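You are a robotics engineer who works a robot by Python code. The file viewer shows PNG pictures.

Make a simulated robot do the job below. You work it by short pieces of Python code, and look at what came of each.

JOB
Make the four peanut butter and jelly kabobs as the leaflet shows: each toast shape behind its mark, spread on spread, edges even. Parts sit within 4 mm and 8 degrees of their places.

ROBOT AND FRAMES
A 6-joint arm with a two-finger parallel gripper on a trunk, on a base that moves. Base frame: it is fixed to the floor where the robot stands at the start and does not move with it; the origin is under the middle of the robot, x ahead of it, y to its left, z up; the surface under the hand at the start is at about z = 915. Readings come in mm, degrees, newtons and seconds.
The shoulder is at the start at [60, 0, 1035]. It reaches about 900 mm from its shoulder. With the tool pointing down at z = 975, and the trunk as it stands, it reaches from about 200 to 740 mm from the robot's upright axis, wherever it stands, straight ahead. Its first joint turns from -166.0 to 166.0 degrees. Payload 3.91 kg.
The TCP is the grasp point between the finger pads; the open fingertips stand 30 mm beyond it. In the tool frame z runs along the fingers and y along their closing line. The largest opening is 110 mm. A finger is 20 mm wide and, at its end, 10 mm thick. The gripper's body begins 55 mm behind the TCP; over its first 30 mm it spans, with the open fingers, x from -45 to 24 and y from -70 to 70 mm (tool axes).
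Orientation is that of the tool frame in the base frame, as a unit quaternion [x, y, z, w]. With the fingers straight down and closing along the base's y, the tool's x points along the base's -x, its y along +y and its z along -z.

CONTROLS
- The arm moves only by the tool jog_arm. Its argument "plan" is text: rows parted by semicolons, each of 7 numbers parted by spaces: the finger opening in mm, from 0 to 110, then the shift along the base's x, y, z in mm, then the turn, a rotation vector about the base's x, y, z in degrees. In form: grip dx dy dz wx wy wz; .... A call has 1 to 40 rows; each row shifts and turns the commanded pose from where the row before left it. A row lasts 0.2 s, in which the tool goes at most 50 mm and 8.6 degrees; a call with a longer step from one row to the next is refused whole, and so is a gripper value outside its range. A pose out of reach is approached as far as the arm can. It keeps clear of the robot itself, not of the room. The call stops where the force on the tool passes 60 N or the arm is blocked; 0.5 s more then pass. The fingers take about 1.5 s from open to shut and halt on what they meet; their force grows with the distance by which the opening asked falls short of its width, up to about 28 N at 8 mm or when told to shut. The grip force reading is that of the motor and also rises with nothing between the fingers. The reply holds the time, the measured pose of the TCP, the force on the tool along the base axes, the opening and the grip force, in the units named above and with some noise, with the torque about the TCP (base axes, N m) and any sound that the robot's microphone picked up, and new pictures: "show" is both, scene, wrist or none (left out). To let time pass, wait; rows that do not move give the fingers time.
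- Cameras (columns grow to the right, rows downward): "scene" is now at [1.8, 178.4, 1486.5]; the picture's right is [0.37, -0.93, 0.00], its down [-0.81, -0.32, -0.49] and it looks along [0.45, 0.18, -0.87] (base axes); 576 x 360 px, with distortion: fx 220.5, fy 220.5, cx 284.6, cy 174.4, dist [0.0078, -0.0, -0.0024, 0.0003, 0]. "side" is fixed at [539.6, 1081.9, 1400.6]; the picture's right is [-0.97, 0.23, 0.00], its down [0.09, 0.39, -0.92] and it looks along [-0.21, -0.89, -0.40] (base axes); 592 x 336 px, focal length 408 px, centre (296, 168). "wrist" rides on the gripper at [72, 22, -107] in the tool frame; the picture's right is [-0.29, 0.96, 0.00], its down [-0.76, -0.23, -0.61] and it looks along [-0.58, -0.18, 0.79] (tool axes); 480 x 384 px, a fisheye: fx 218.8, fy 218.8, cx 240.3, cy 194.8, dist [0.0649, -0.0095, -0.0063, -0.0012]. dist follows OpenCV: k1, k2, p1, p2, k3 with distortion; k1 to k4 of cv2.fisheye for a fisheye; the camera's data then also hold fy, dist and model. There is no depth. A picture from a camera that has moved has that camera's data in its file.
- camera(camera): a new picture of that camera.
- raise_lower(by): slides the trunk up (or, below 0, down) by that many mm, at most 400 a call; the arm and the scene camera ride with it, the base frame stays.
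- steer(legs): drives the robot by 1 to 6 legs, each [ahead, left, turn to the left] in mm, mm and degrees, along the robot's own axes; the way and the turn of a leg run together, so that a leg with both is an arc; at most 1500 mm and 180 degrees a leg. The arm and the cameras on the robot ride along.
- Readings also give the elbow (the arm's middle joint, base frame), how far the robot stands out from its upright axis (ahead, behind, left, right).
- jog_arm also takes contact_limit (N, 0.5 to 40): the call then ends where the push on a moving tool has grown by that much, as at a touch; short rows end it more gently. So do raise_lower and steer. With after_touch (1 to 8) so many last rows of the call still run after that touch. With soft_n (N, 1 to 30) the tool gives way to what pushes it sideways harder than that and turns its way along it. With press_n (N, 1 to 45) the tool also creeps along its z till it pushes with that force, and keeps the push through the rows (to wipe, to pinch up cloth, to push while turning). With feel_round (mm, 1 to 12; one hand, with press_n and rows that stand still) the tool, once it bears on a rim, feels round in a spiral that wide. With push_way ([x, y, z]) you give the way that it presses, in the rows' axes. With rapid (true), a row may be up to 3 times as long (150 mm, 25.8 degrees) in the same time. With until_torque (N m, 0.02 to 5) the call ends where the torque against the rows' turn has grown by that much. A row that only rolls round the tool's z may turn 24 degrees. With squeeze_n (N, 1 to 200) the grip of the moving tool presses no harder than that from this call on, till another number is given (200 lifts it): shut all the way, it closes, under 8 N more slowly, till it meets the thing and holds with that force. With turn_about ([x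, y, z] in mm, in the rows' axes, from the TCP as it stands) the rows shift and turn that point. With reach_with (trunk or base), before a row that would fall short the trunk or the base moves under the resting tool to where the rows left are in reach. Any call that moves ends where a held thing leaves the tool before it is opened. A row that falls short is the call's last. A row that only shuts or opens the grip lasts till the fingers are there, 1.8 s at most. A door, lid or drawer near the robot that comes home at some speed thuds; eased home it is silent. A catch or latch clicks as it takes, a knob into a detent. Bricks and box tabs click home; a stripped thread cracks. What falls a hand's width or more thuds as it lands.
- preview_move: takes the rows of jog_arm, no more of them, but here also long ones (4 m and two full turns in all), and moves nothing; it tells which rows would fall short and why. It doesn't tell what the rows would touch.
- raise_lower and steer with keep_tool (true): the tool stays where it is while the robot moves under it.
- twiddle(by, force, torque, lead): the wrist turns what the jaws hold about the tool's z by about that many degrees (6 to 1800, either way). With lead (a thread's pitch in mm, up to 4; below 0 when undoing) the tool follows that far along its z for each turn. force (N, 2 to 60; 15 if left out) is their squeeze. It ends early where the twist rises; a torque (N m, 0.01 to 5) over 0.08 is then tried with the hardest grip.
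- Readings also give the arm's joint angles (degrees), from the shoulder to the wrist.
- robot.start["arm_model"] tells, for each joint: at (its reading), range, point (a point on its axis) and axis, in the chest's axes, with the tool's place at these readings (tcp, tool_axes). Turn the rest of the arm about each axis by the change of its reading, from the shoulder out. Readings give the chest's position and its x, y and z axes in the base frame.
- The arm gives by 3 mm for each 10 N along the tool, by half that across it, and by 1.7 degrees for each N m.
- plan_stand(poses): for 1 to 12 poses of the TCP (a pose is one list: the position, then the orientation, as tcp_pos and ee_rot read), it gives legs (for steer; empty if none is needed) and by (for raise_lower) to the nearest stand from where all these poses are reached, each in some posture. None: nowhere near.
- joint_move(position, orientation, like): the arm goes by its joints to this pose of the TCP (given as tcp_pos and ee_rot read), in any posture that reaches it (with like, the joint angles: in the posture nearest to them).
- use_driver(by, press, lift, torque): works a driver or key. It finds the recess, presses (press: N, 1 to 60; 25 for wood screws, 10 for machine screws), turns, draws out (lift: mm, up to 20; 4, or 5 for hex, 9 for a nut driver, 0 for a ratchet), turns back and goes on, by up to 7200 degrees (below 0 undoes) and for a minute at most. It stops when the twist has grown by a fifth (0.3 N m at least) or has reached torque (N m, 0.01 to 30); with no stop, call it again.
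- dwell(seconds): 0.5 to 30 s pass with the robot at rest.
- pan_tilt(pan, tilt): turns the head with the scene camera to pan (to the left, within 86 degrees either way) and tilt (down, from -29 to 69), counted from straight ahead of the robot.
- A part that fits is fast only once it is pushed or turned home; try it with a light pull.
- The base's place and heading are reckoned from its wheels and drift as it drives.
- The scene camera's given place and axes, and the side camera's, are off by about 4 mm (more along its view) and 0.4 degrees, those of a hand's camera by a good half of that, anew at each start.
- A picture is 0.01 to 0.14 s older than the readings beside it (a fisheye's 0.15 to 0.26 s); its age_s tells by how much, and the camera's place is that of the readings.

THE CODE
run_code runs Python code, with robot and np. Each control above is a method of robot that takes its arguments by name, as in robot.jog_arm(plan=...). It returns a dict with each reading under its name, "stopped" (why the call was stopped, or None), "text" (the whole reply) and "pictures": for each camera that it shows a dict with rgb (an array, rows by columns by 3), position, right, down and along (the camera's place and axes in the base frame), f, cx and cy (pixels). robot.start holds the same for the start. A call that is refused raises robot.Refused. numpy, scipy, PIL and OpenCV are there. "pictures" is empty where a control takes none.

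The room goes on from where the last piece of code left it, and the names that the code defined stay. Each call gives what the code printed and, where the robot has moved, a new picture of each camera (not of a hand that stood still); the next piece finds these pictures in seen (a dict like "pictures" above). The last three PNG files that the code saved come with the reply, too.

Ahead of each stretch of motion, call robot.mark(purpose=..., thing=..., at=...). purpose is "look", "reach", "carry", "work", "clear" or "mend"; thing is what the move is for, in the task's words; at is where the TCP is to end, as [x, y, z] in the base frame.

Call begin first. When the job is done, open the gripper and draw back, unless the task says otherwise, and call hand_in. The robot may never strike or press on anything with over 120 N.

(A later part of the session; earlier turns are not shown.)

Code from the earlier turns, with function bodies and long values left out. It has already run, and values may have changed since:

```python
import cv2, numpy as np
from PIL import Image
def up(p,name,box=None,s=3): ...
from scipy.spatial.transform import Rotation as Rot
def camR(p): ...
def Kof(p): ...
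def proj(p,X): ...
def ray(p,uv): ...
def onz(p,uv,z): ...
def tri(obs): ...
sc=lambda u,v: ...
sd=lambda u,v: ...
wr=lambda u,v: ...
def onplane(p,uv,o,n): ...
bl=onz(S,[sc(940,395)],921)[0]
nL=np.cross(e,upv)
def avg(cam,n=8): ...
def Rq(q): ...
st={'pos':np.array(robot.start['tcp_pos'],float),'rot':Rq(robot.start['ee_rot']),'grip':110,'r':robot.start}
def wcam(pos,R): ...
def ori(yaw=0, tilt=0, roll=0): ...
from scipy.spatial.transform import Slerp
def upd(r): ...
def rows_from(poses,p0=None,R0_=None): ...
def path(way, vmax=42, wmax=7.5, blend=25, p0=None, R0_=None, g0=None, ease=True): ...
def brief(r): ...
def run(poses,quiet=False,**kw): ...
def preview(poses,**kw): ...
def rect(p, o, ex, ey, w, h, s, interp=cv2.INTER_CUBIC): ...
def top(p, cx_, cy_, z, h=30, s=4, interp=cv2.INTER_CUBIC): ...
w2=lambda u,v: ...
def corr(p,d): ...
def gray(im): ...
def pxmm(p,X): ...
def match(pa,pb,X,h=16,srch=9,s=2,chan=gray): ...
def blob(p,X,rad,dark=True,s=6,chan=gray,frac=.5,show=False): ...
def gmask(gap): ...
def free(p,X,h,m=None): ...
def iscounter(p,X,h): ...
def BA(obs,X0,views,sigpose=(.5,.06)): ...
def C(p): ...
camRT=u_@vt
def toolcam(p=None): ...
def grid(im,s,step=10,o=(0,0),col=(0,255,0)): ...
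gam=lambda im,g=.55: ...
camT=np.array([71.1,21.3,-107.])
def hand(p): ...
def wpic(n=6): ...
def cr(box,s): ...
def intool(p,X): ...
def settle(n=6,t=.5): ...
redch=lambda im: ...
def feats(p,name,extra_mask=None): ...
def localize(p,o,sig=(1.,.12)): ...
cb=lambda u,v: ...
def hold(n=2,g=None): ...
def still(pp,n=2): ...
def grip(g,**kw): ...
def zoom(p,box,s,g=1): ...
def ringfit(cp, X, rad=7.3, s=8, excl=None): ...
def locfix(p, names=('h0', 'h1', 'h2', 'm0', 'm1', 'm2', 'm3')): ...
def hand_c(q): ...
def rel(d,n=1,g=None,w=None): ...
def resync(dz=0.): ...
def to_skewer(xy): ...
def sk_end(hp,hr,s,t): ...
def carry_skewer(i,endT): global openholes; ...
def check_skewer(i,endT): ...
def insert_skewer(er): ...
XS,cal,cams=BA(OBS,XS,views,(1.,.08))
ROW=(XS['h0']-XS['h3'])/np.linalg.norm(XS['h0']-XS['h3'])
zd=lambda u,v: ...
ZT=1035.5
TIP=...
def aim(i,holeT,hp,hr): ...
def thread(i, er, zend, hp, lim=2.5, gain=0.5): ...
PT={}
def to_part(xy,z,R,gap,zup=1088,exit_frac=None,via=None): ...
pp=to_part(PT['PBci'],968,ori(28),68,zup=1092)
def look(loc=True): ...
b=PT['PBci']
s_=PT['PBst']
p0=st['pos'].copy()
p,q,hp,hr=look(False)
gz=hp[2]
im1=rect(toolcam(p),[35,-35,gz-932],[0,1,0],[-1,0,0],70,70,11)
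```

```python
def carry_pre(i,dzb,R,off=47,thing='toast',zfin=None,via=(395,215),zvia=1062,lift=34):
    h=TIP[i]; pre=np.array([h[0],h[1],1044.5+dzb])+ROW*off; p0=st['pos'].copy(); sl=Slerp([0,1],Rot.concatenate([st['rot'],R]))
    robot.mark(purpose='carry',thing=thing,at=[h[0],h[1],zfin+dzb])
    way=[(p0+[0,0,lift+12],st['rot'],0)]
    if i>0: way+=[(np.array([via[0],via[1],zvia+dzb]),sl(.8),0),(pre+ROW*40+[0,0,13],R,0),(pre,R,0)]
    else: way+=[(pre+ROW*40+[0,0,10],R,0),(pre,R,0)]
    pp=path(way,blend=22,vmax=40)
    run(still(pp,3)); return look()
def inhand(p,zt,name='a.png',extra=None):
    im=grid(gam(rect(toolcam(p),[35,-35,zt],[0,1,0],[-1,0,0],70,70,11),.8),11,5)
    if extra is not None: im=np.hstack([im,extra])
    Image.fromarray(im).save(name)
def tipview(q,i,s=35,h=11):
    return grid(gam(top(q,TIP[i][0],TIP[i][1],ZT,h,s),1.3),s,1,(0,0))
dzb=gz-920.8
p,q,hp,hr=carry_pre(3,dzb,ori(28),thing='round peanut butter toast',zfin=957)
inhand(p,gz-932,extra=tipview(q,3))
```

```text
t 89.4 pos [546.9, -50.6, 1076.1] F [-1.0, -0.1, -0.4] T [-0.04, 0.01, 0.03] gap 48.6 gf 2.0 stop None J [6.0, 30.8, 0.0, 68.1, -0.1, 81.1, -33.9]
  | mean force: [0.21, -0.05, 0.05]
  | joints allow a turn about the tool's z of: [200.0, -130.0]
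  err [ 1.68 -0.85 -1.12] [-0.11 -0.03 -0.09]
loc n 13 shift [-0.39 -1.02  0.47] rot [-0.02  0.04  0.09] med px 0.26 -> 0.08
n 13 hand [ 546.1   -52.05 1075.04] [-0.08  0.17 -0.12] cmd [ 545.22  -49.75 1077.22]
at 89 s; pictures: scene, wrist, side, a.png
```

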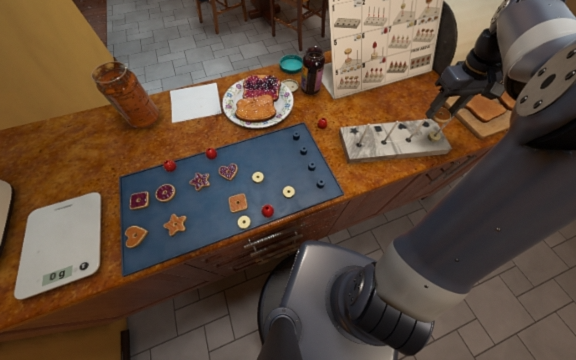

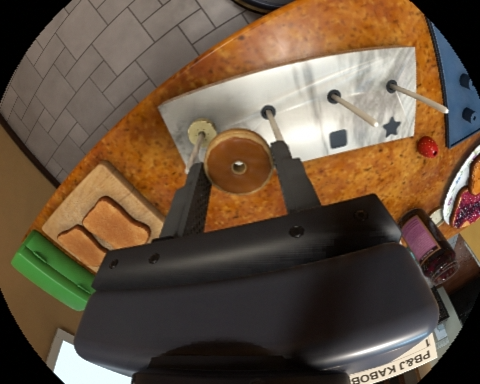

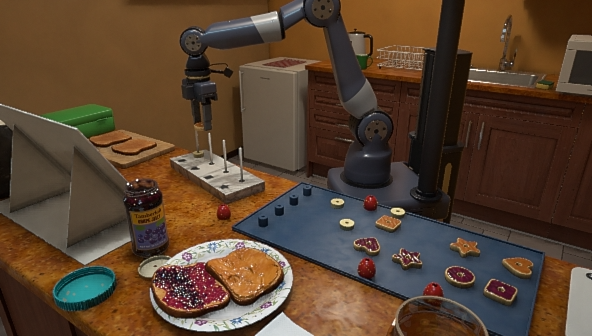

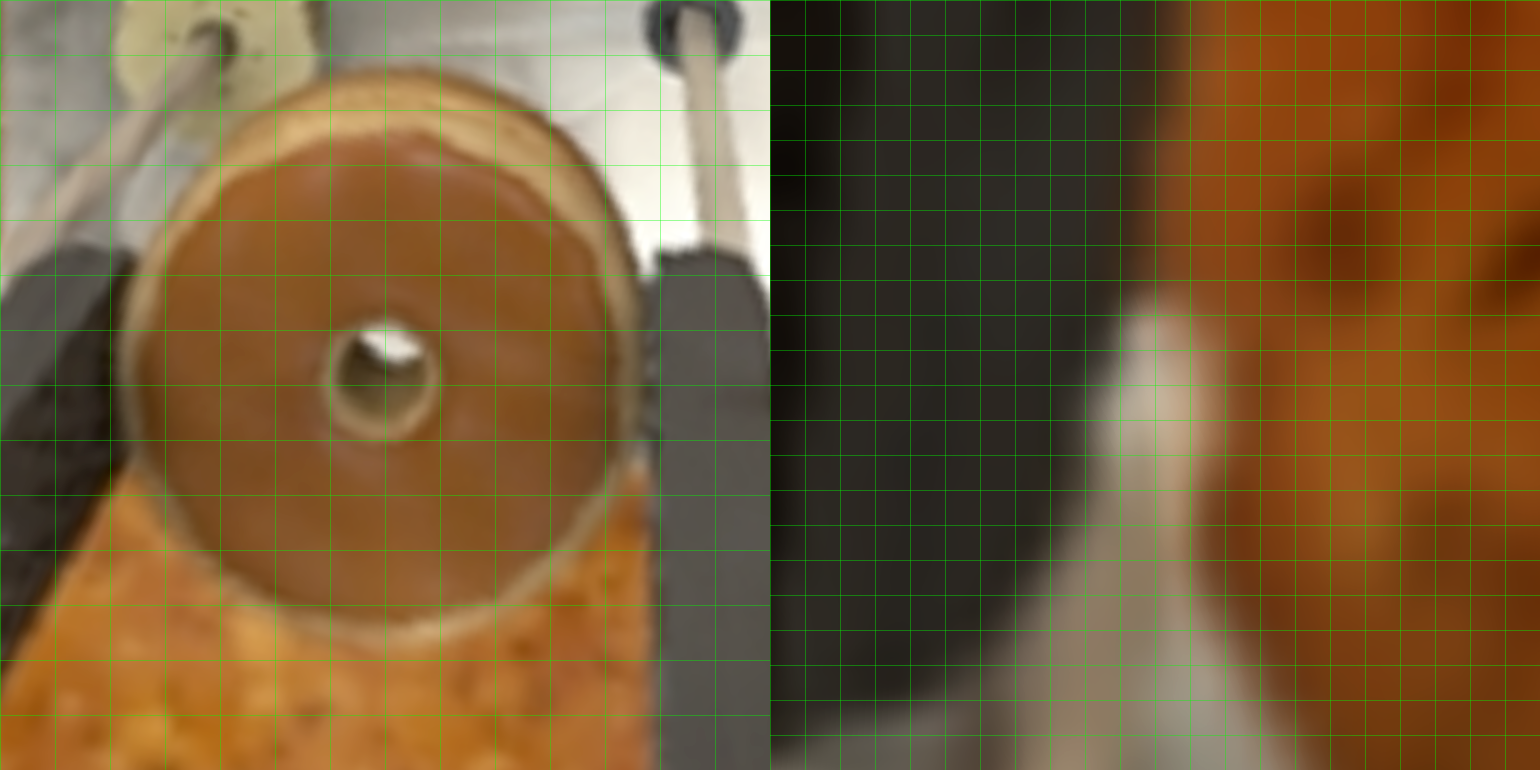

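```python
def hover(i,holeT,hp,hr,gapz=4.5):
    er=aim(i,holeT,hp,hr); p0=st['pos'].copy(); R=st['rot']; d=np.array([er[0],er[1],er[2]+gapz])
    run(still([(p0+d*[f,f,g_],R,st['grip']) for f,g_ in((.35,.1),(.7,.3),(.92,.7),(1,1))],3),quiet=True)
    p,q,hp,hr=look(); er=aim(i,holeT,hp,hr); return p,q,hp,hr,er
holeT=np.array([.6,-.4,dzb])
p,q,hp,hr,er=hover(3,holeT,hp,hr)
if np.hypot(*er[:2])<1.3:
    r=thread(3,er,956.6+dzb-1,hp)
    p,q,hp,hr=look()
Image.fromarray(zoom(p,(170,100,310,240),7)).save('a.png')
```

```text
tip - hole [ 21.5  -38.58  -6.82]
loc n 17 shift [-0.65  1.02  0.19] rot [-0.04  0.01  0.08] med px 0.73 -> 0.07
n 17 hand [ 565.68  -89.37 1073.97] [-0.09  0.15 -0.15] cmd [ 566.73  -88.33 1074.9 ]
tip - hole [ 1.91 -1.26 -5.76]
at 91 s; pictures: scene, wrist, side, a.png
```

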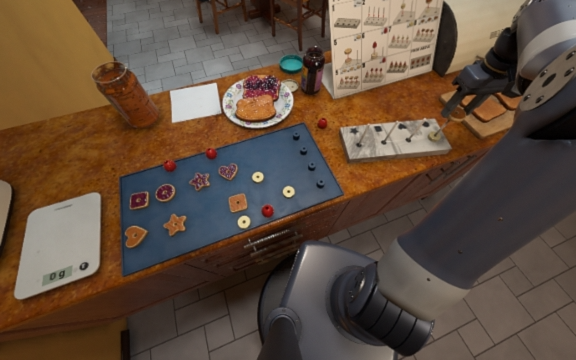

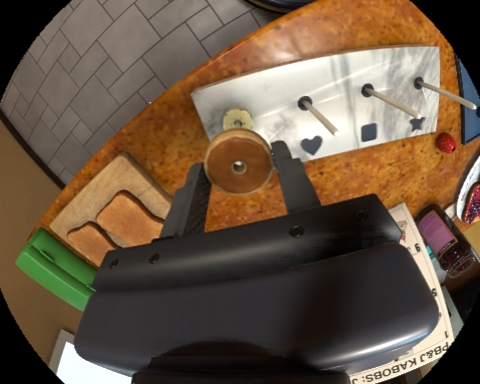

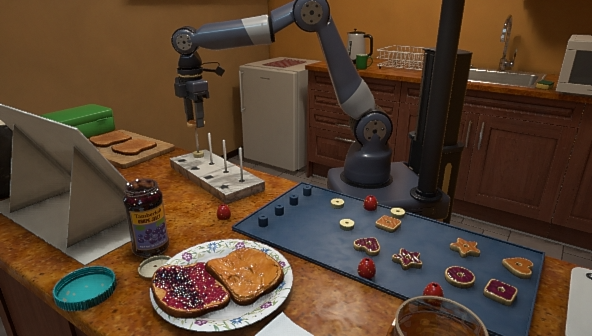

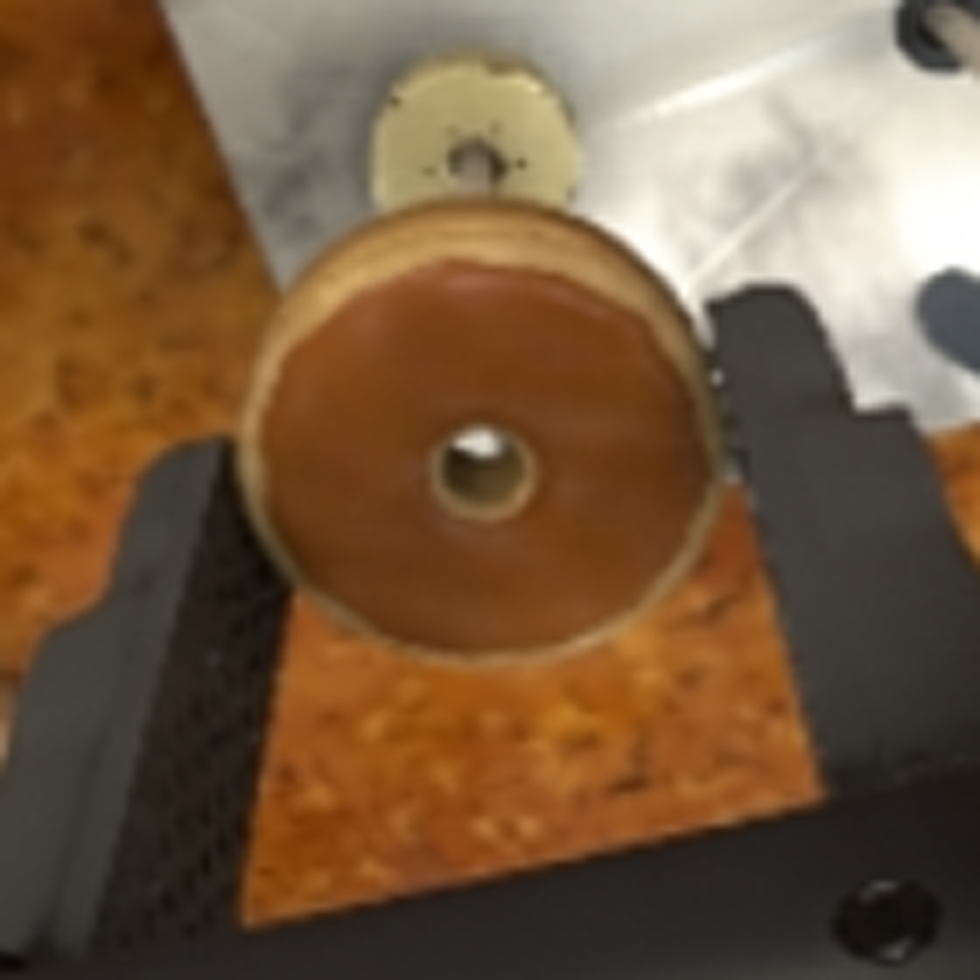

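```python
def trim(i,holeT,er,gain=.75,gapz=3):
    run(still(rel([er[0]*gain,er[1]*gain,min(0,er[2]+gapz)],1),3),quiet=True)
    p,q,hp,hr=look(); er=aim(i,holeT,hp,hr); return p,q,hp,hr,er
p,q,hp,hr,er=trim(3,holeT,er)
if np.hypot(*er[:2])<1.3:
    r=thread(3,er,956.6+dzb-1,hp)
    p,q,hp,hr=look()
Image.fromarray(zoom(p,(170,100,310,240),7)).save('a.png')
```

```text
loc n 17 shift [-0.34 -0.58  0.57] rot [-0.04  0.01 -0.  ] med px 0.16 -> 0.08
n 17 hand [ 567.4   -89.6  1070.39] [-0.    0.15 -0.14] cmd [ 568.16  -89.27 1072.14]
tip - hole [ 0.18 -1.08 -2.17]
t 96.4 pos [568.0, -89.2, 990.1] F [0.7, 0.3, 1.4] T [-0.02, 0.03, -0.01] gap 48.6 gf 2.1 stop None J [10.1, 39.5, 0.0, 69.8, -0.1, 70.8, -37.9]
  | joints allow a turn about the tool's z of: [210.0, -130.0]
  err [-0.25  0.61  0.03] [-0.11 -0.03 -0.09]
loc n 4 shift [-0.42  0.5   0.51] rot [-0.    0.06  0.02] med px 0.74 -> 0.04
n 4 hand [567.53 -90.68 990.  ] [-0.08  0.14 -0.16] cmd [568.25 -89.81 990.07]
at 97 s; pictures: scene, wrist, side, a.png
```

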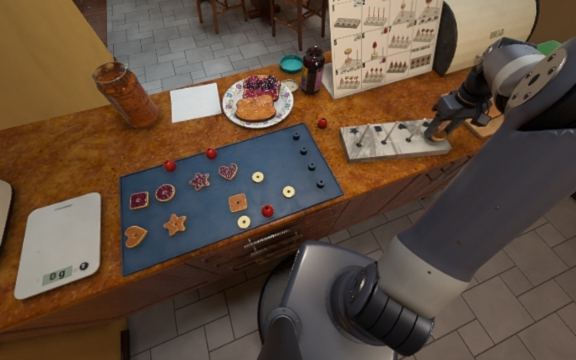

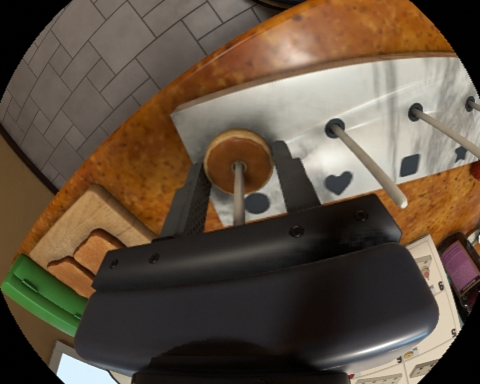

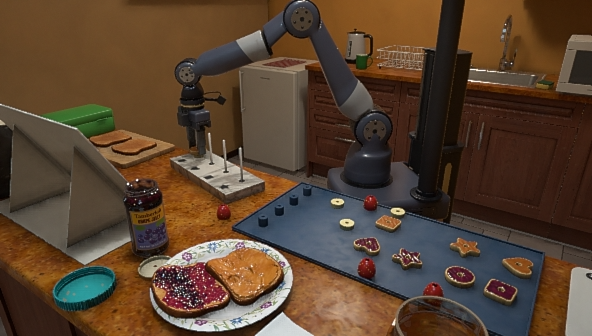

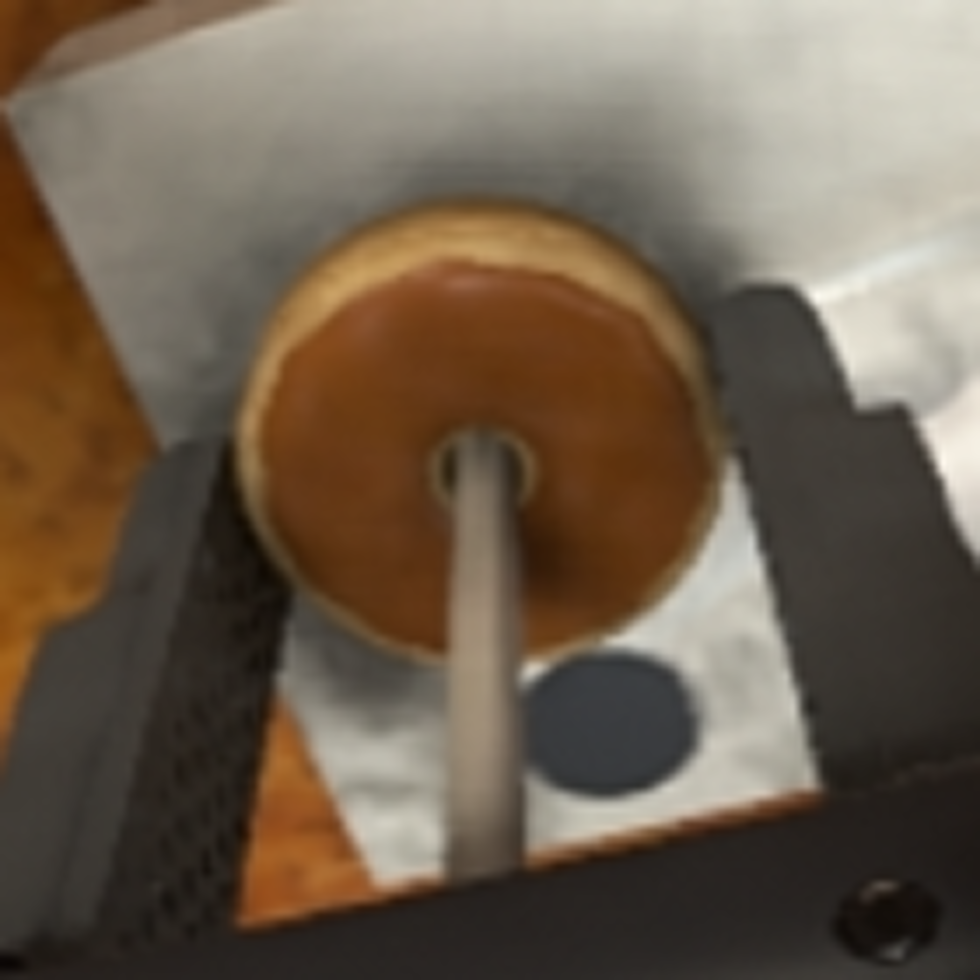

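```python
robot.mark(purpose='clear',thing='round peanut butter toast',at=[567,-91,1085])
grip(66)
AM=robot.start['arm_model']; JI=[0,1,3,4,5,6]
Jp=np.array(AM['point'])[JI]; Ja=np.array(AM['axis'])[JI]; Ja/=np.linalg.norm(Ja,axis=1)[:,None]; J0=np.array(AM['at'])[JI]; JR=np.array(AM['range'])[JI]
Tt=np.array(AM['tool_axes']).T; u_,s_,vt=np.linalg.svd(Tt); Tt=u_@vt; Tp=np.array(AM['tcp'])
def fk(qq,chest):
    R=np.eye(3); t=np.zeros(3); P_=[];A_=[]
    for i in range(6):
        P_.append(R@Jp[i]+t+chest); A_.append(R@Ja[i])
        Ri=Rot.from_rotvec(Ja[i]*np.radians(qq[i]-J0[i])).as_matrix(); t=t+R@(Jp[i]-Ri@Jp[i]); R=R@Ri
    return R@Tp+t+chest,R@Tt,np.array(P_),np.array(A_)
def ik(pos,R,q0,chest):
    qq=np.array(q0,float); Rm=R.as_matrix()
    for it in range(60):
        p_,Rc,P_,A_=fk(qq,chest); e_=np.concatenate([(pos-p_)/200,Rot.from_matrix(Rm@Rc.T).as_rotvec()])
        if np.linalg.norm(e_)<1e-4: break
        J=np.vstack([np.cross(A_,p_-P_).T/200,A_.T]); dq=np.degrees(J.T@np.linalg.solve(J@J.T+1e-4*np.eye(6),e_)); qq+=dq*min(1,15/np.abs(dq).max())
    return qq,np.linalg.norm(e_)
def curq(): return np.array(st['r']['joint angles'])[JI]
def chest(): return np.array([0,0,st['r']['chest position'][2]])
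def simj(poses,q0=None,ch=None,verbose=True):
    qq=curq() if q0 is None else q0; ch=chest() if ch is None else ch; Q=[qq]
    for (p_,R,g) in poses:
        qq,e_=ik(np.array(p_),R,qq,ch); Q.append(qq)
        if e_>1e-2: print('ik fail',p_)
    Q=np.array(Q)
    if verbose: print(' end',Q[-1].round(),'min',Q.min(0).round(),'max',Q.max(0).round(),'maxstep',np.abs(np.diff(Q,axis=0)).max(0).round(),'OUT' if (Q<JR[:,0]).any() or (Q>JR[:,1]).any() else '')
    return Q
print(fk(curq(),chest())[0],st['mpos'],JR.tolist())
GZ=22.
def tcp_for(G,R,gz_=GZ): return np.array(G,float)-R.apply([0,0,gz_])
for dzc in(-120,0,100):
  ch=np.array([0,0,1035.+dzc]); print('trunk',dzc)
  for i in(3,2,1,0):
    for nm,Y,t,q0 in(('c45',-152,-45,[0,20,90,40,30,110]),('c35',-152,-35,[0,20,90,40,30,110]),('a35',28,35,[0,20,90,40,30,-60]),('b40',28,-40,[0,40,50,0,110,-30])):
        if nm=='b40' and i!=2: continue
        R=ori(Y,t); out=[]
        for z in(1048,973):
            qq,e_=ik(tcp_for([*TIP[i][:2],z],R),R,q0,ch); out.append(qq.round())
        print('  ',i,nm,*out)
```

```text
t 97.2 pos [568.6, -89.0, 989.7] F [-1.1, 0.1, 1.1] T [-0.01, -0.05, -0.01] gap 66.5 gf 0.1 stop None J [10.1, 39.6, 0.0, 69.8, -0.1, 70.7, -37.9]
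  | mean force: [0.3, 0.46, 0.65]
  | joints allow a turn about the tool's z of: [210.0, -130.0]
  err [ 0.35  0.81 -0.37] [-0.03  0.11 -0.09]
[567.32 -91.69 990.46] [568.6 -89.  989.7] [[-164.0, 164.0], [-84.0, 118.0], [2.0, 152.0], [-164.0, 164.0], [-115.0, 115.0], [-172.0, 172.0]]
trunk -120
   3 c45 [ 24.  16.  80.  40.  60. 114.] [ 24.  19.  89.  46.  51. 104.]
   3 c35 [ 21.  18.  73.  28.  67. 125.] [ 21.  21.  83.  31.  56. 118.]
   3 a35 [ 21.  18.  73.  28.  67. -55.] [ 21.  21.  83.  31.  56. -62.]
   2 c45 [ 16.   7.  90.  38.  54. 121.] [ 16.  11.  99.  45.  44. 109.]
   2 c35 [ 13.  10.  83.  25.  62. 132.] [ 13.  13.  93.  29.  51. 125.]
   2 a35 [ 13.  10.  83.  25.  62. -48.] [ 13.  13.  93.  29.  51. -55.]
   2 b40 [ -4.  53.  22. -24. 141. -37.] [ -4.  51.  37. -19. 128. -30.]
   1 c45 [  6.  -1.  98.  32.  48. 132.] [  6.   3. 107.  41.  37. 120.]
   1 c35 [  3.   3.  90.  20.  58. 143.] [  3.   6. 100.  24.  46. 137.]
   1 a35 [  3.   3.  90.  20.  58. -37.] [  3.   6. 100.  24.  46. -43.]
   0 c45 [ -9.  -6. 102.  20.  42. 151.] [ -9.  -2. 112.  28.  29. 141.]
   0 c35 [-11.  -2.  95.  12.  55. 159.] [-11.   1. 105.  15.  41. 154.]
   0 a35 [-11.  -2.  95.  12.  55. -21.] [-11.   1. 105.  15.  41. -26.]
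trunk 0
   3 c45 [24. 23. 93. 51. 46. 96.] [24. 30. 98. 63. 39. 81.]
   3 c35 [ 21.  23.  87.  34.  50. 113.] [ 21.  30.  93.  42.  41. 102.]
   3 a35 [ 21.  23.  87.  34.  50. -67.] [ 21.  30.  93.  42.  41. -78.]
   2 c45 [ 16.  15. 104.  52.  39. 100.] [ 16.  23. 109.  70.  32.  79.]
   2 c35 [ 13.  16.  98.  33.  44. 120.] [ 13.  23. 104.  43.  33. 107.]
   2 a35 [ 13.  16.  98.  33.  44. -60.] [ 13.  23. 104.  43.  33. -73.]
   2 b40 [ -4.  52.  43. -18. 121. -28.] [ -4.  56.  49. -16. 112. -25.]
   1 c45 [  6.   7. 112.  50.  31. 109.] [  6.  17. 118.  78.  24.  78.]
   1 c35 [  3.   9. 105.  28.  38. 131.] [  3.  17. 112.  41.  26. 116.]
   1 a35 [  3.   9. 105.  28.  38. -49.] [  3.  17. 112.  41.  26. -64.]
   0 c45 [ -9.   2. 117.  39.  22. 129.] [ -9.  13. 124.  88.  13.  78.]
   0 c35 [-11.   4. 110.  18.  33. 150.] [-11.  13. 117.  31.  19. 136.]
   0 a35 [-11.   4. 110.  18.  33. -30.] [-11.  13. 117.  31.  19. -44.]
trunk 100
   3 c45 [24. 33. 99. 67. 37. 75.] [ 24.  43. 101.  83.  34.  56.]
   3 c35 [21. 32. 94. 45. 38. 98.] [21. 41. 97. 58. 31. 83.]
   3 a35 [ 21.  32.  94.  45.  38. -82.] [ 21.  41.  97.  58.  31. -97.]
   2 c45 [ 16.  27. 110.  77.  30.  71.] [ 16.  38. 112. 100.  30.  44.]
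   2 c35 [ 13.  26. 105.  48.  30. 101.] [ 13.  36. 107.  70.  24.  77.]
   2 a35 [ 13.  26. 105.  48.  30. -79.] [  13.   36.  107.   70.   24. -103.]
   2 b40 [ -4.  58.  50. -16. 109. -24.] [ -4.  64.  52. -15. 101. -21.]
   1 c45 [  6.  21. 119.  90.  23.  65.] [  6.  35. 121. 121.  27.  30.]
   1 c35 [  3.  20. 113.  49.  23. 108.] [  3.  32. 116.  86.  17.  68.]
   1 a35 [  3.  20. 113.  49.  23. -72.] [   3.   32.  116.   86.   17. -112.]
   0 c45 [ -9.  17. 125. 111.  15.  54.] [ -9.  32. 127. 148.  26.  15.]
   0 c35 [-11.  16. 119.  42.  15. 125.] [-11.  29. 122. 115.  11.  50.]
   0 a35 [-11.  16. 119.  42.  15. -55.] [ -11.   29.  122.  115.   11. -130.]
at 97 s; pictures: scene, wrist, side
```

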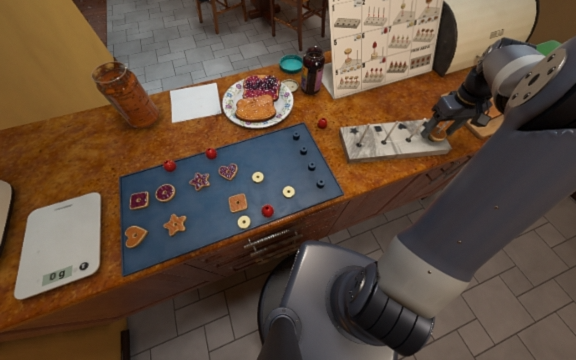

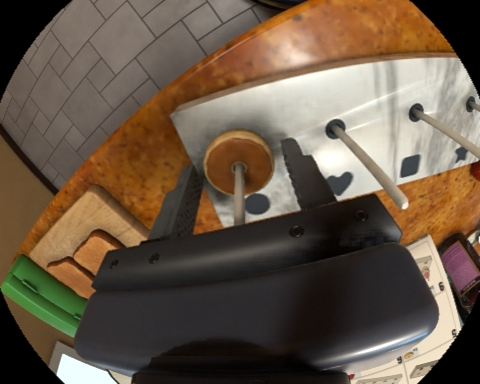

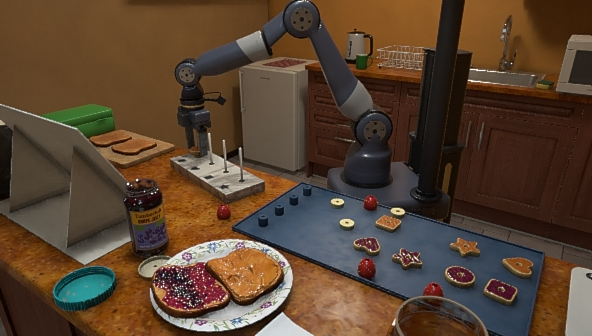

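```python
print('glass',tri([(cams['S1'],(111,71)),(cams['D'],(441,327))]),onz(cams['S1'],[(143,112)],915))
print('scale',onz(cams['S1'],[(100,193),(100,268),(28,210)],930),'jar',tri([(cams['S1'],(315,50)),(cams['D'],(141,184))]))
ZTRAY=920.8
# hand model: points in tool frame
def handpts(gap):
    P_=[]
    for sg in(-1,1):
        P_+=[[x,sg*(gap/2+y),z] for x in(-10,10) for y in(0,10) for z in(30,20,10)]+[[x,sg*(gap/2+y),z] for x in(-10,10) for y in(0,14) for z in np.arange(0,-56,-9)]
    nf=len(P_)
    P_+=[[x,y,z] for x in(-46,-10,25) for y in np.arange(-78,79,12) for z in(-55,-70,-85,-105)]
    P_+=[[48*np.cos(a),48*np.sin(a),z] for a in np.arange(0,6.3,.5) for z in(-120,-150,-180,-205,-250)]
    A=camRT; P_+=[camT+a*A[0]+b*A[1]+c*A[2] for a in(-20,0,20) for b in(-20,0,20) for c in(3,-15,-35)]
    return np.array(P_,float),nf
OBST={'glass':(np.array([262,800.]),55,1110),'jar':(np.array([632,337.]),36,1050),'plate':(np.array([500,455.]),112,950)}
for k in('r1','r2','r3','r4'): OBST[k]=(PT[k][:2],15,954)
for k in('PBsq','PBst','PBhe','Jhe','Jst','Jci','Jsq'): OBST[k]=(PT[k][:2],30,933)
for k in('b2','b3','b4'): OBST[k]=(XS[k][:2],16,933)
for k,c in enumerate([(433.8,303),(389.5,262),(345,221),(301,181)]): OBST['sock%d'%k]=(np.array(c,float),11,939)
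for i in range(4): OBST['sk%d'%i]=(TIP[i][:2],3,1036)
def clear(poses,skip=(),thr=14,p0=None,R0_=None):
    res={}; prev=(st['pos'] if p0 is None else p0,st['rot'] if R0_ is None else R0_)
    for (p_,R,g) in poses:
        sl=Slerp([0,1],Rot.concatenate([prev[1],R]))
        for f in(.25,.5,.75,1):
            H,nf=handpts(max(g,30) if g>0 else 50); X=sl(f).apply(H)+prev[0]+(p_-prev[0])*f
            for k,(c,rad,zt) in OBST.items():
                if k in skip: continue
                d=np.hypot(np.maximum(np.hypot(*(X[:,:2]-c).T)-rad,0),np.maximum(X[:,2]-zt,0)); j=d.argmin()
                if d[j]<res.get(k,(1e9,))[0]: res[k]=(round(float(d[j]),1),'finger' if j<nf else 'body')
            for k,v in(('tray_body',X[nf:,2].min()-ZTRAY),('tray_finger',X[:nf,2].min()-ZTRAY),('leaflet',((X-bl)@nL).min())):
                if v<res.get(k,(1e9,))[0]: res[k]=(round(float(v),1),)
        prev=(p_,R)
    print(' clear',{k:v for k,v in res.items() if v[0]<thr or k=='tray_body'})
def corner_grip(t,du=1.5,dh=4.3):
    t=np.radians(t); return np.array([10-(du*np.cos(t)+dh*np.sin(t)),0,30-(-du*np.sin(t)+dh*np.cos(t))])
def at(G,R,gT): return np.array(G,float)-R.apply(gT)
Y1,t1=-30,38; R1=ori(Y1,t1); g1=corner_grip(t1); print(g1)
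Gc=np.array([117.2,568.6,ZTRAY+5.7])
ppA=to_part(at(Gc,R1,g1),at(Gc,R1,g1)[2]+14,R1,66,zup=1092,via=(370,250,1092))
print(len(ppA)); Q=simj(ppA); clear(ppA,skip=('Jci',)); r=preview(ppA)
spot=np.array([318,335,ZTRAY+25]); Y2=-38
R2=ori(Y2,t1-90); a0=at(Gc,R1,g1)
ppB=path([(a0+[0,0,55],R1,0),(at(spot,R2,g1)+[0,0,45],R2,0),(at(spot,R2,g1),R2,0)],p0=a0,R0_=R1,g0=0)
Q=simj(ppB,Q[-1]); clear(ppB,skip=('Jci',),p0=a0,R0_=R1)
g2=np.array([-5.5,0,25.5]); R3=ori(Y2,45)
ppC=[(at(spot,ori(Y2,t),g1+(g2-g1)*f),ori(Y2,t),62) for f,t in zip(np.linspace(0,1,15)[1:],np.linspace(t1-90,45,15)[1:])]
Q=simj(ppC,Q[-1]); clear(ppC,p0=ppB[-1][0],R0_=R2)
R4=ori(-152,-45); a3=ppC[-1][0]; a4=at([*TIP[3][:2],1050],R4,g2)
ppD=path([(a3+[0,0,60],R3,0),(np.array([420,170,1110]),Slerp([0,1],Rot.concatenate([R3,R4]))(.7),0),(a4+ROW*40+[0,0,15],R4,0),(a4,R4,0),(a4-[0,0,76],R4,0)],p0=a3,R0_=R3,g0=0)
Q=simj(ppD,Q[-1]); clear(ppD,skip=('sk3',),p0=a3,R0_=R3); print(len(ppB),len(ppC),len(ppD))
```

```text
glass (array([ 330.45,  810.85, 1089.22]), [4.1, 4.1]) [[347.15 833.36 915.  ]]
scale [[ 51.77 731.35 930.  ]
 [-96.75 591.89 930.  ]
 [-54.39 867.73 930.  ]] jar (array([ 669.38,  332.23, 1061.45]), [1.5, 1.5])
[ 6.17  0.   27.54]
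25
 end [-96.  65.  36. -31. 102. 125.] min [-96.  10.  33. -32.  65. -38.] max [ 10.  65.  94.   0. 107. 125.] maxstep [ 8.  7. 12.  3.  7. 12.] 
 clear {'tray_body': (62.4,)}
every row is in reach
 end [-29.  43.  88.  47.  81.  45.] min [-96.  29.  35. -31.  64.  45.] max [-29.  65.  88.  47. 104. 125.] maxstep [ 7.  7. 11.  9.  9. 10.] 
 clear {'tray_body': (34.7,), 'tray_finger': (6.6,)}
 end [-74.  40.  88. -42.  77. 131.] min [-74.  29.  88. -42.  60.  45.] max [-29.  43.  91.  47.  81. 131.] maxstep [4. 3. 1. 8. 4. 8.] 
 clear {'tray_body': (37.7,), 'tray_finger': (10.9,)}
 end [24. 29. 98. 62. 39. 83.] min [-74.   1.  86. -42.  39.  83.] max [ 24.  40. 105.  62.  83. 150.] maxstep [ 9.  5.  3. 11.  3. 10.] 
 clear {'tray_body': (45.8,)}
16 14 25
at 97 s; pictures: scene, wrist, side
```

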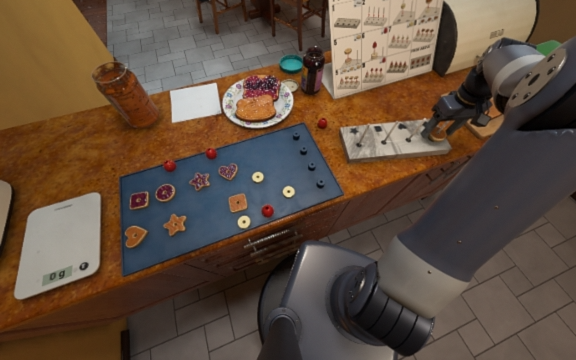

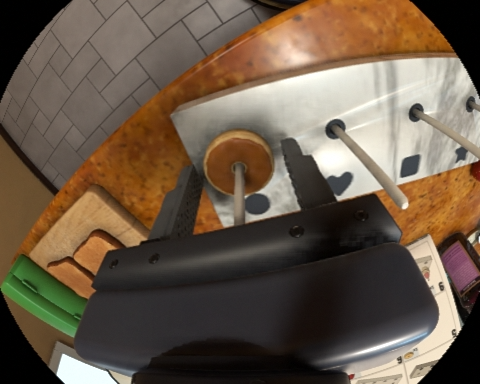

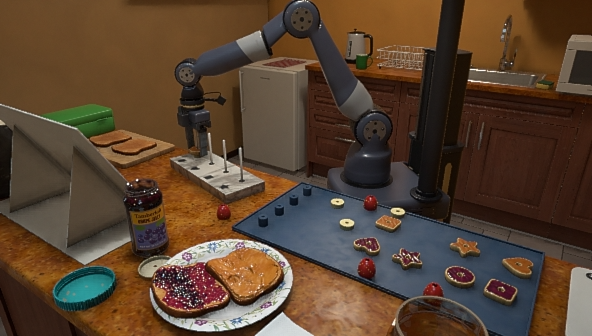

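```python
OBST['glass']=(np.array([338,822.]),55,1100); OBST['jar']=(np.array([665,332.]),40,1065)
robot.mark(purpose='reach',thing='round jelly toast',at=at(Gc,R1,g1).tolist())
run(still(ppA,3)); p,q,hp,hr=look(); Wh=p
print('grip point',hp+hr.apply(g1))
Image.fromarray(np.hstack([grid(gam(top(q,Gc[0],Gc[1],932,45,9),.8),9,5),zoom(p,(172,95,307,230),6)])).save('a.png')
```

```text
t 103.6 pos [108.0, 575.2, 965.9] F [-0.1, 0.3, -0.9] T [0.0, -0.02, 0.03] gap 66.5 gf 0.0 stop None J [-95.5, 64.2, 0.0, 36.5, -30.9, 101.9, 125.3]
  | mean force: [-0.21, 0.14, -0.29]
  | joints allow a turn about the tool's z of: [40.0, -290.0]
  err [ 1.27  0.56 -0.1 ] [-0.08 -0.16 -0.15]
loc n 4 shift [-0.63 -0.62 -0.27] rot [ 0.01 -0.02 -0.02] med px 0.76 -> 0.11
n 4 hand [109.04 575.94 965.25] [-0.   -0.1  -0.09] cmd [106.73 574.64 966.  ]
grip point [119.54 569.88 939.77]
at 104 s; pictures: scene, wrist, side, a.png
```

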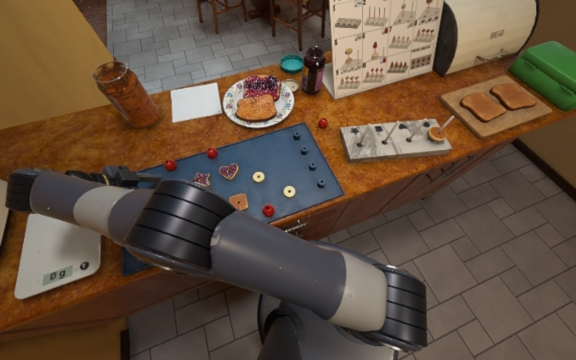

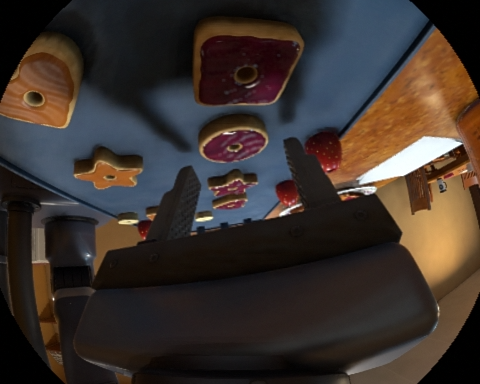

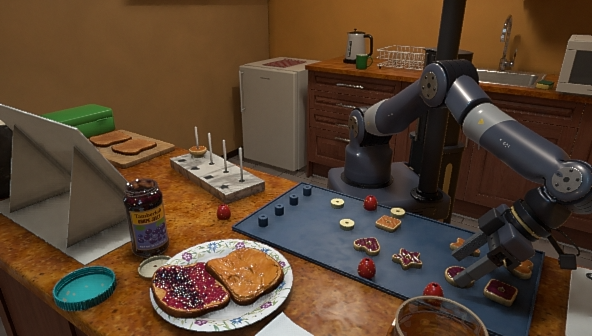

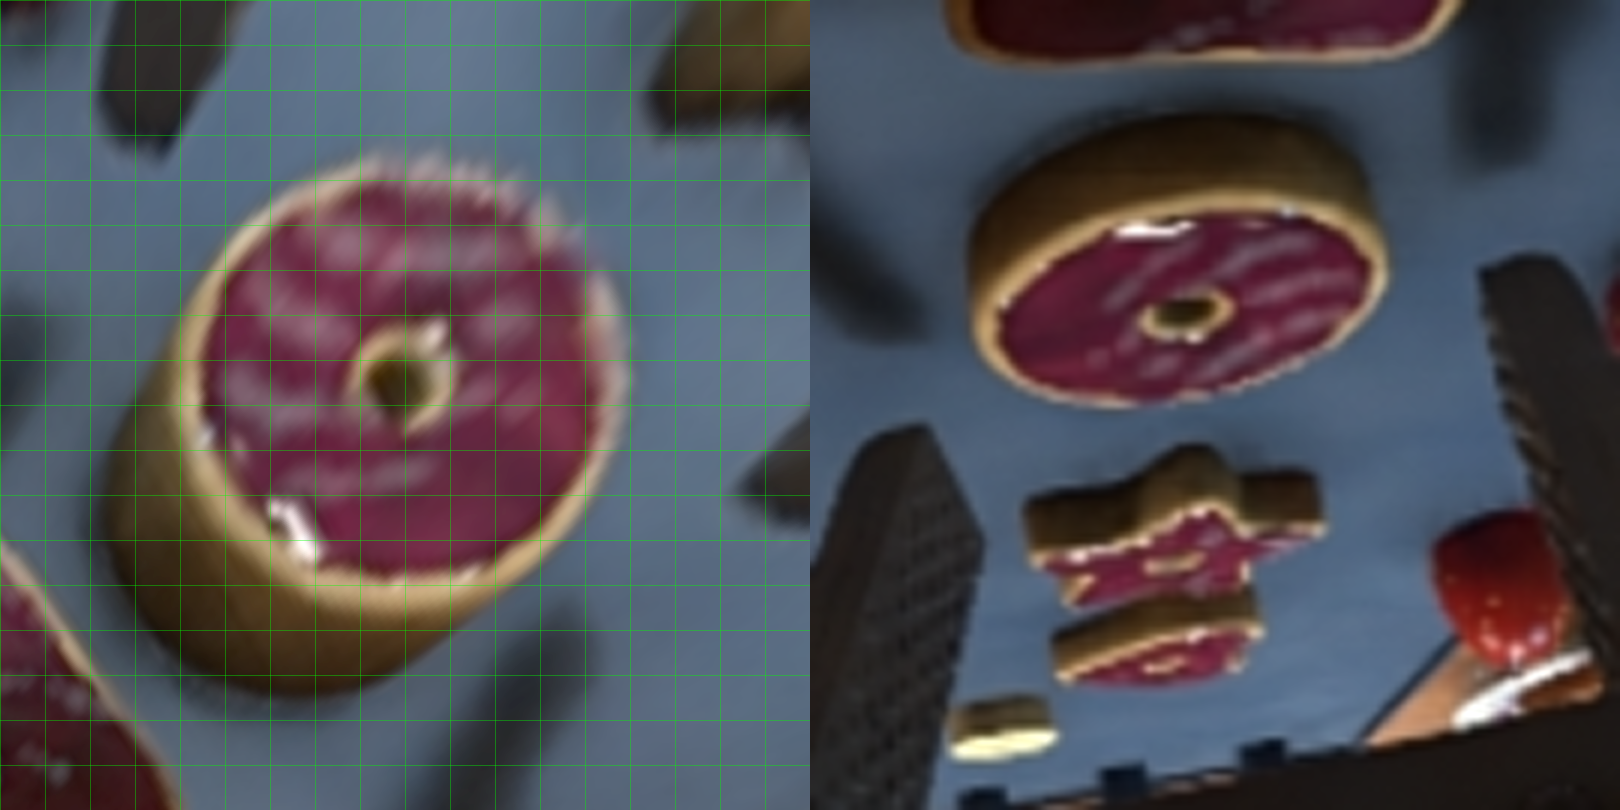

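```python
def touch_down(c,D,gap,lim=2.5,over=4,first=4):
    p0=st['pos'].copy(); R=st['rot']; c=np.array([c[0],c[1],0.]); z0=st['mpos'][2]
    dz=list(np.arange(first,D-3,4))+list(np.arange(D-3,D+over+.1,1.))
    r=run([(p0+c+[0,0,-d],R,gap) for d in dz],contact_limit=lim,quiet=True)
    print('touch',r['stopped'] is not None,'went',z0-st['mpos'][2],'of',D,'F',r['ft_force'])
    if r['stopped']: st['pos'][:2]=(p0+c)[:2]; st['rot']=R
    return r
r=touch_down([-.5,-.6],14.7,60)
if r['stopped']:
    run(rel([0,0,1.2],1,g=56),quiet=True); grip(0,squeeze_n=4)
p,q,hp,hr=look(); print('grip point',hp+hr.apply(g1))
Image.fromarray(zoom(p,(172,95,307,230),7,.8)).save('a.png')
```

```text
touch True went 15.600000000000023 of 14.7 F [0.9, 1.3, -0.3]
t 107.3 pos [106.1, 572.0, 952.9] F [0.7, -0.2, 0.3] T [0.0, 0.01, 0.03] gap 47.8 gf 3.0 stop None J [-95.7, 64.8, 0.0, 37.8, -30.6, 100.3, 126.5]
  | mean force: [-0.28, -0.01, 0.52]
  | joints allow a turn about the tool's z of: [40.0, -290.0]
  err [-0.13 -2.04  1.4 ] [ 0.06 -0.09 -0.13]
loc n 4 shift [ 0.26 -0.65  0.29] rot [-0.01  0.    0.  ] med px 0.68 -> 0.15
n 4 hand [107.32 574.04 951.34] [-0.03 -0.16 -0.05] cmd [106.23 574.04 951.5 ]
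grip point [117.85 567.97 925.88]
at 107 s; pictures: scene, wrist, side, a.png
```

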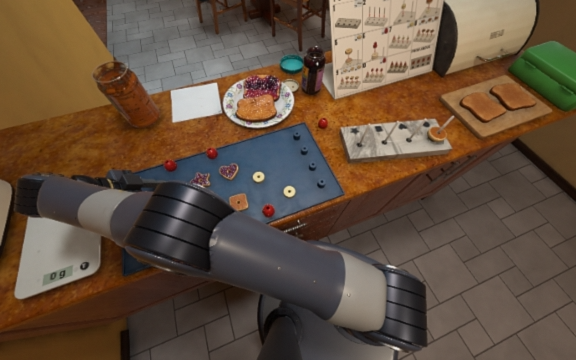

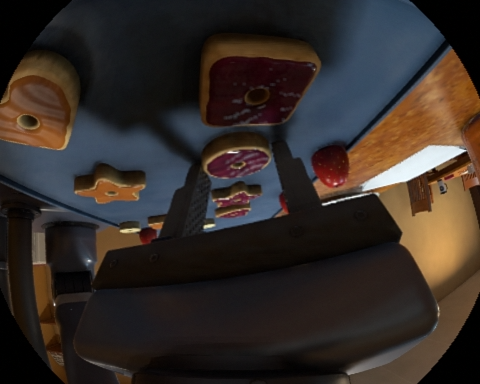

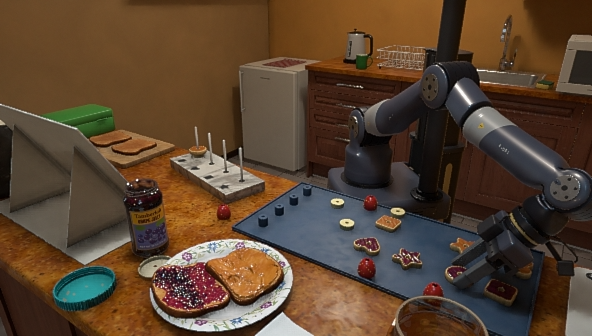

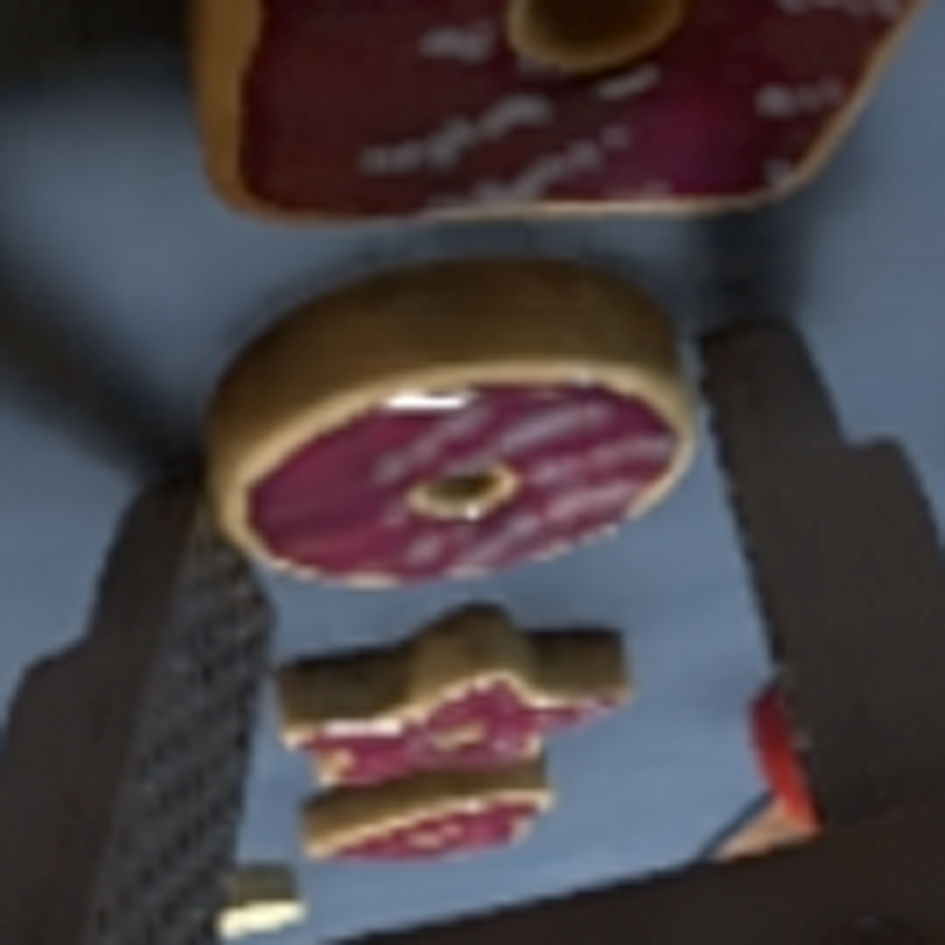

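```python
Wpick=p
robot.mark(purpose='carry',thing='round jelly toast',at=at(spot,R2,g1).tolist())
a0=st['pos'].copy(); a1=at(spot,R2,g1)
ppB=path([(a0+[0,0,62],R1,0),(a1+[0,0,50],R2,0),(a1+[0,0,9],R2,0)],blend=22)
clear(ppB,skip=('Jci',)); run(still(ppB,3)); p,q,hp,hr=look(); print('grip point',hp+hr.apply(g1))
Image.fromarray(np.hstack([zoom(Wpick,(185,110,295,210),7,.8),zoom(p,(185,110,295,210),7,.8)])).save('a.png')
```

```text
clear {'tray_body': (43.7,), 'tray_finger': (6.1,)}
t 111.8 pos [337.1, 318.0, 968.0] F [0.5, -0.1, 0.0] T [0.0, -0.02, -0.02] gap 43.5 gf 2.5 stop None J [-28.4, 41.2, 0.0, 87.8, 46.7, 82.0, 46.2]
  | mean force: [0.07, 0.07, -0.12]
  | joints allow a turn about the tool's z of: [120.0, -210.0]
  err [-0.99 -1.3   1.11] [-0.22  0.28  0.09]
loc n 12 shift [ 1.63 -1.46 -0.73] rot [0.03 0.03 0.08] med px 1.95 -> 0.04
n 12 hand [339.02 318.35 967.75] [-0.24  0.26 -0.06] cmd [338.09 319.3  966.89]
grip point [318.89 334.02 955.68]
at 112 s; pictures: scene, wrist, side, a.png
```

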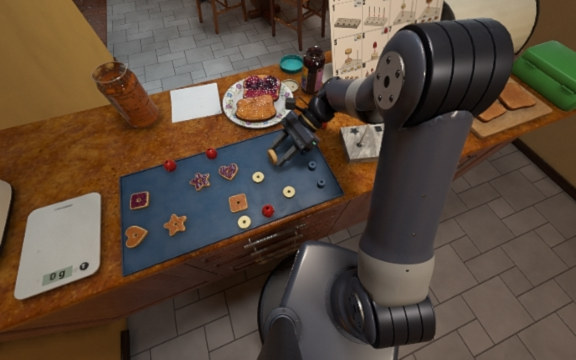

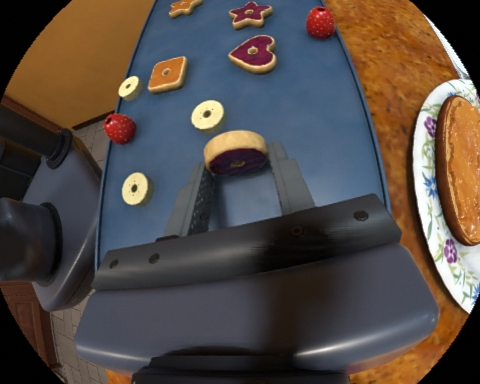

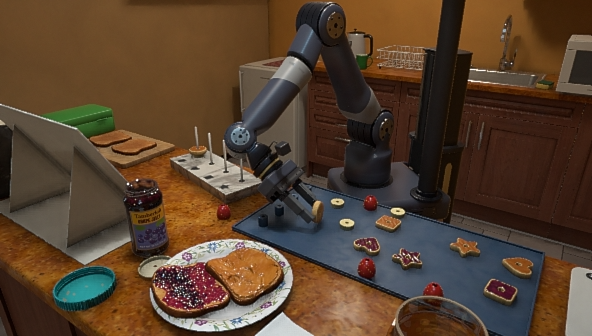

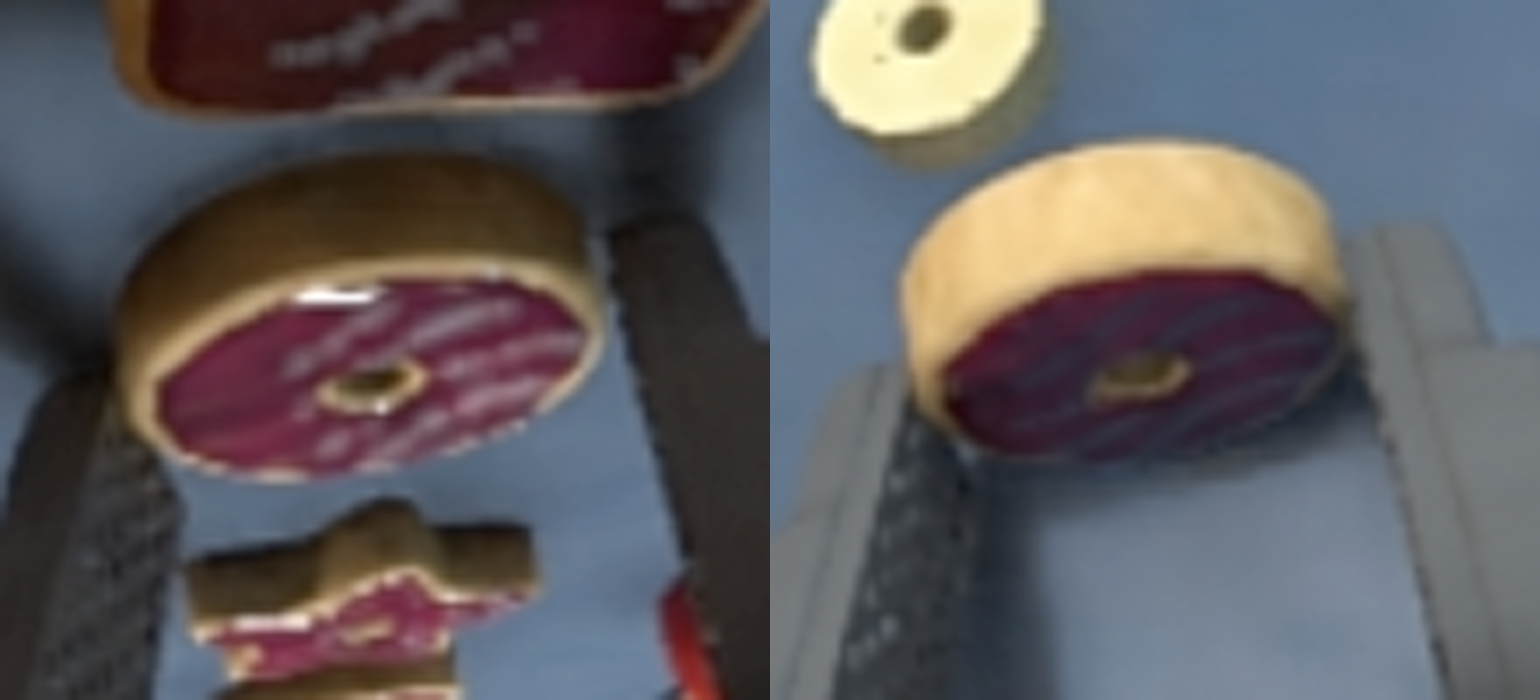

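```python
r=touch_down([0,0],9.9,0,lim=2,over=3,first=3)
p,q,hp,hr=look(); print('grip point',hp+hr.apply(g1),p['gap']); Wt=p
Image.fromarray(np.hstack([zoom(Wpick,(185,110,295,210),7,.8),zoom(p,(185,110,295,210),7,.8)])).save('a.png')
```

```text
touch True went 10.299999999999955 of 9.9 F [-0.4, -0.1, 0.0]
loc n 10 shift [ 0.03 -0.23  0.15] rot [0.08 0.01 0.03] med px 0.28 -> 0.05
n 10 hand [338.68 319.27 957.65] [-0.19  0.28 -0.04] cmd [338.09 319.3  957.7 ]
grip point [318.54 334.94 945.6 ] 43.5
at 114 s; pictures: scene, wrist, side, a.png
```

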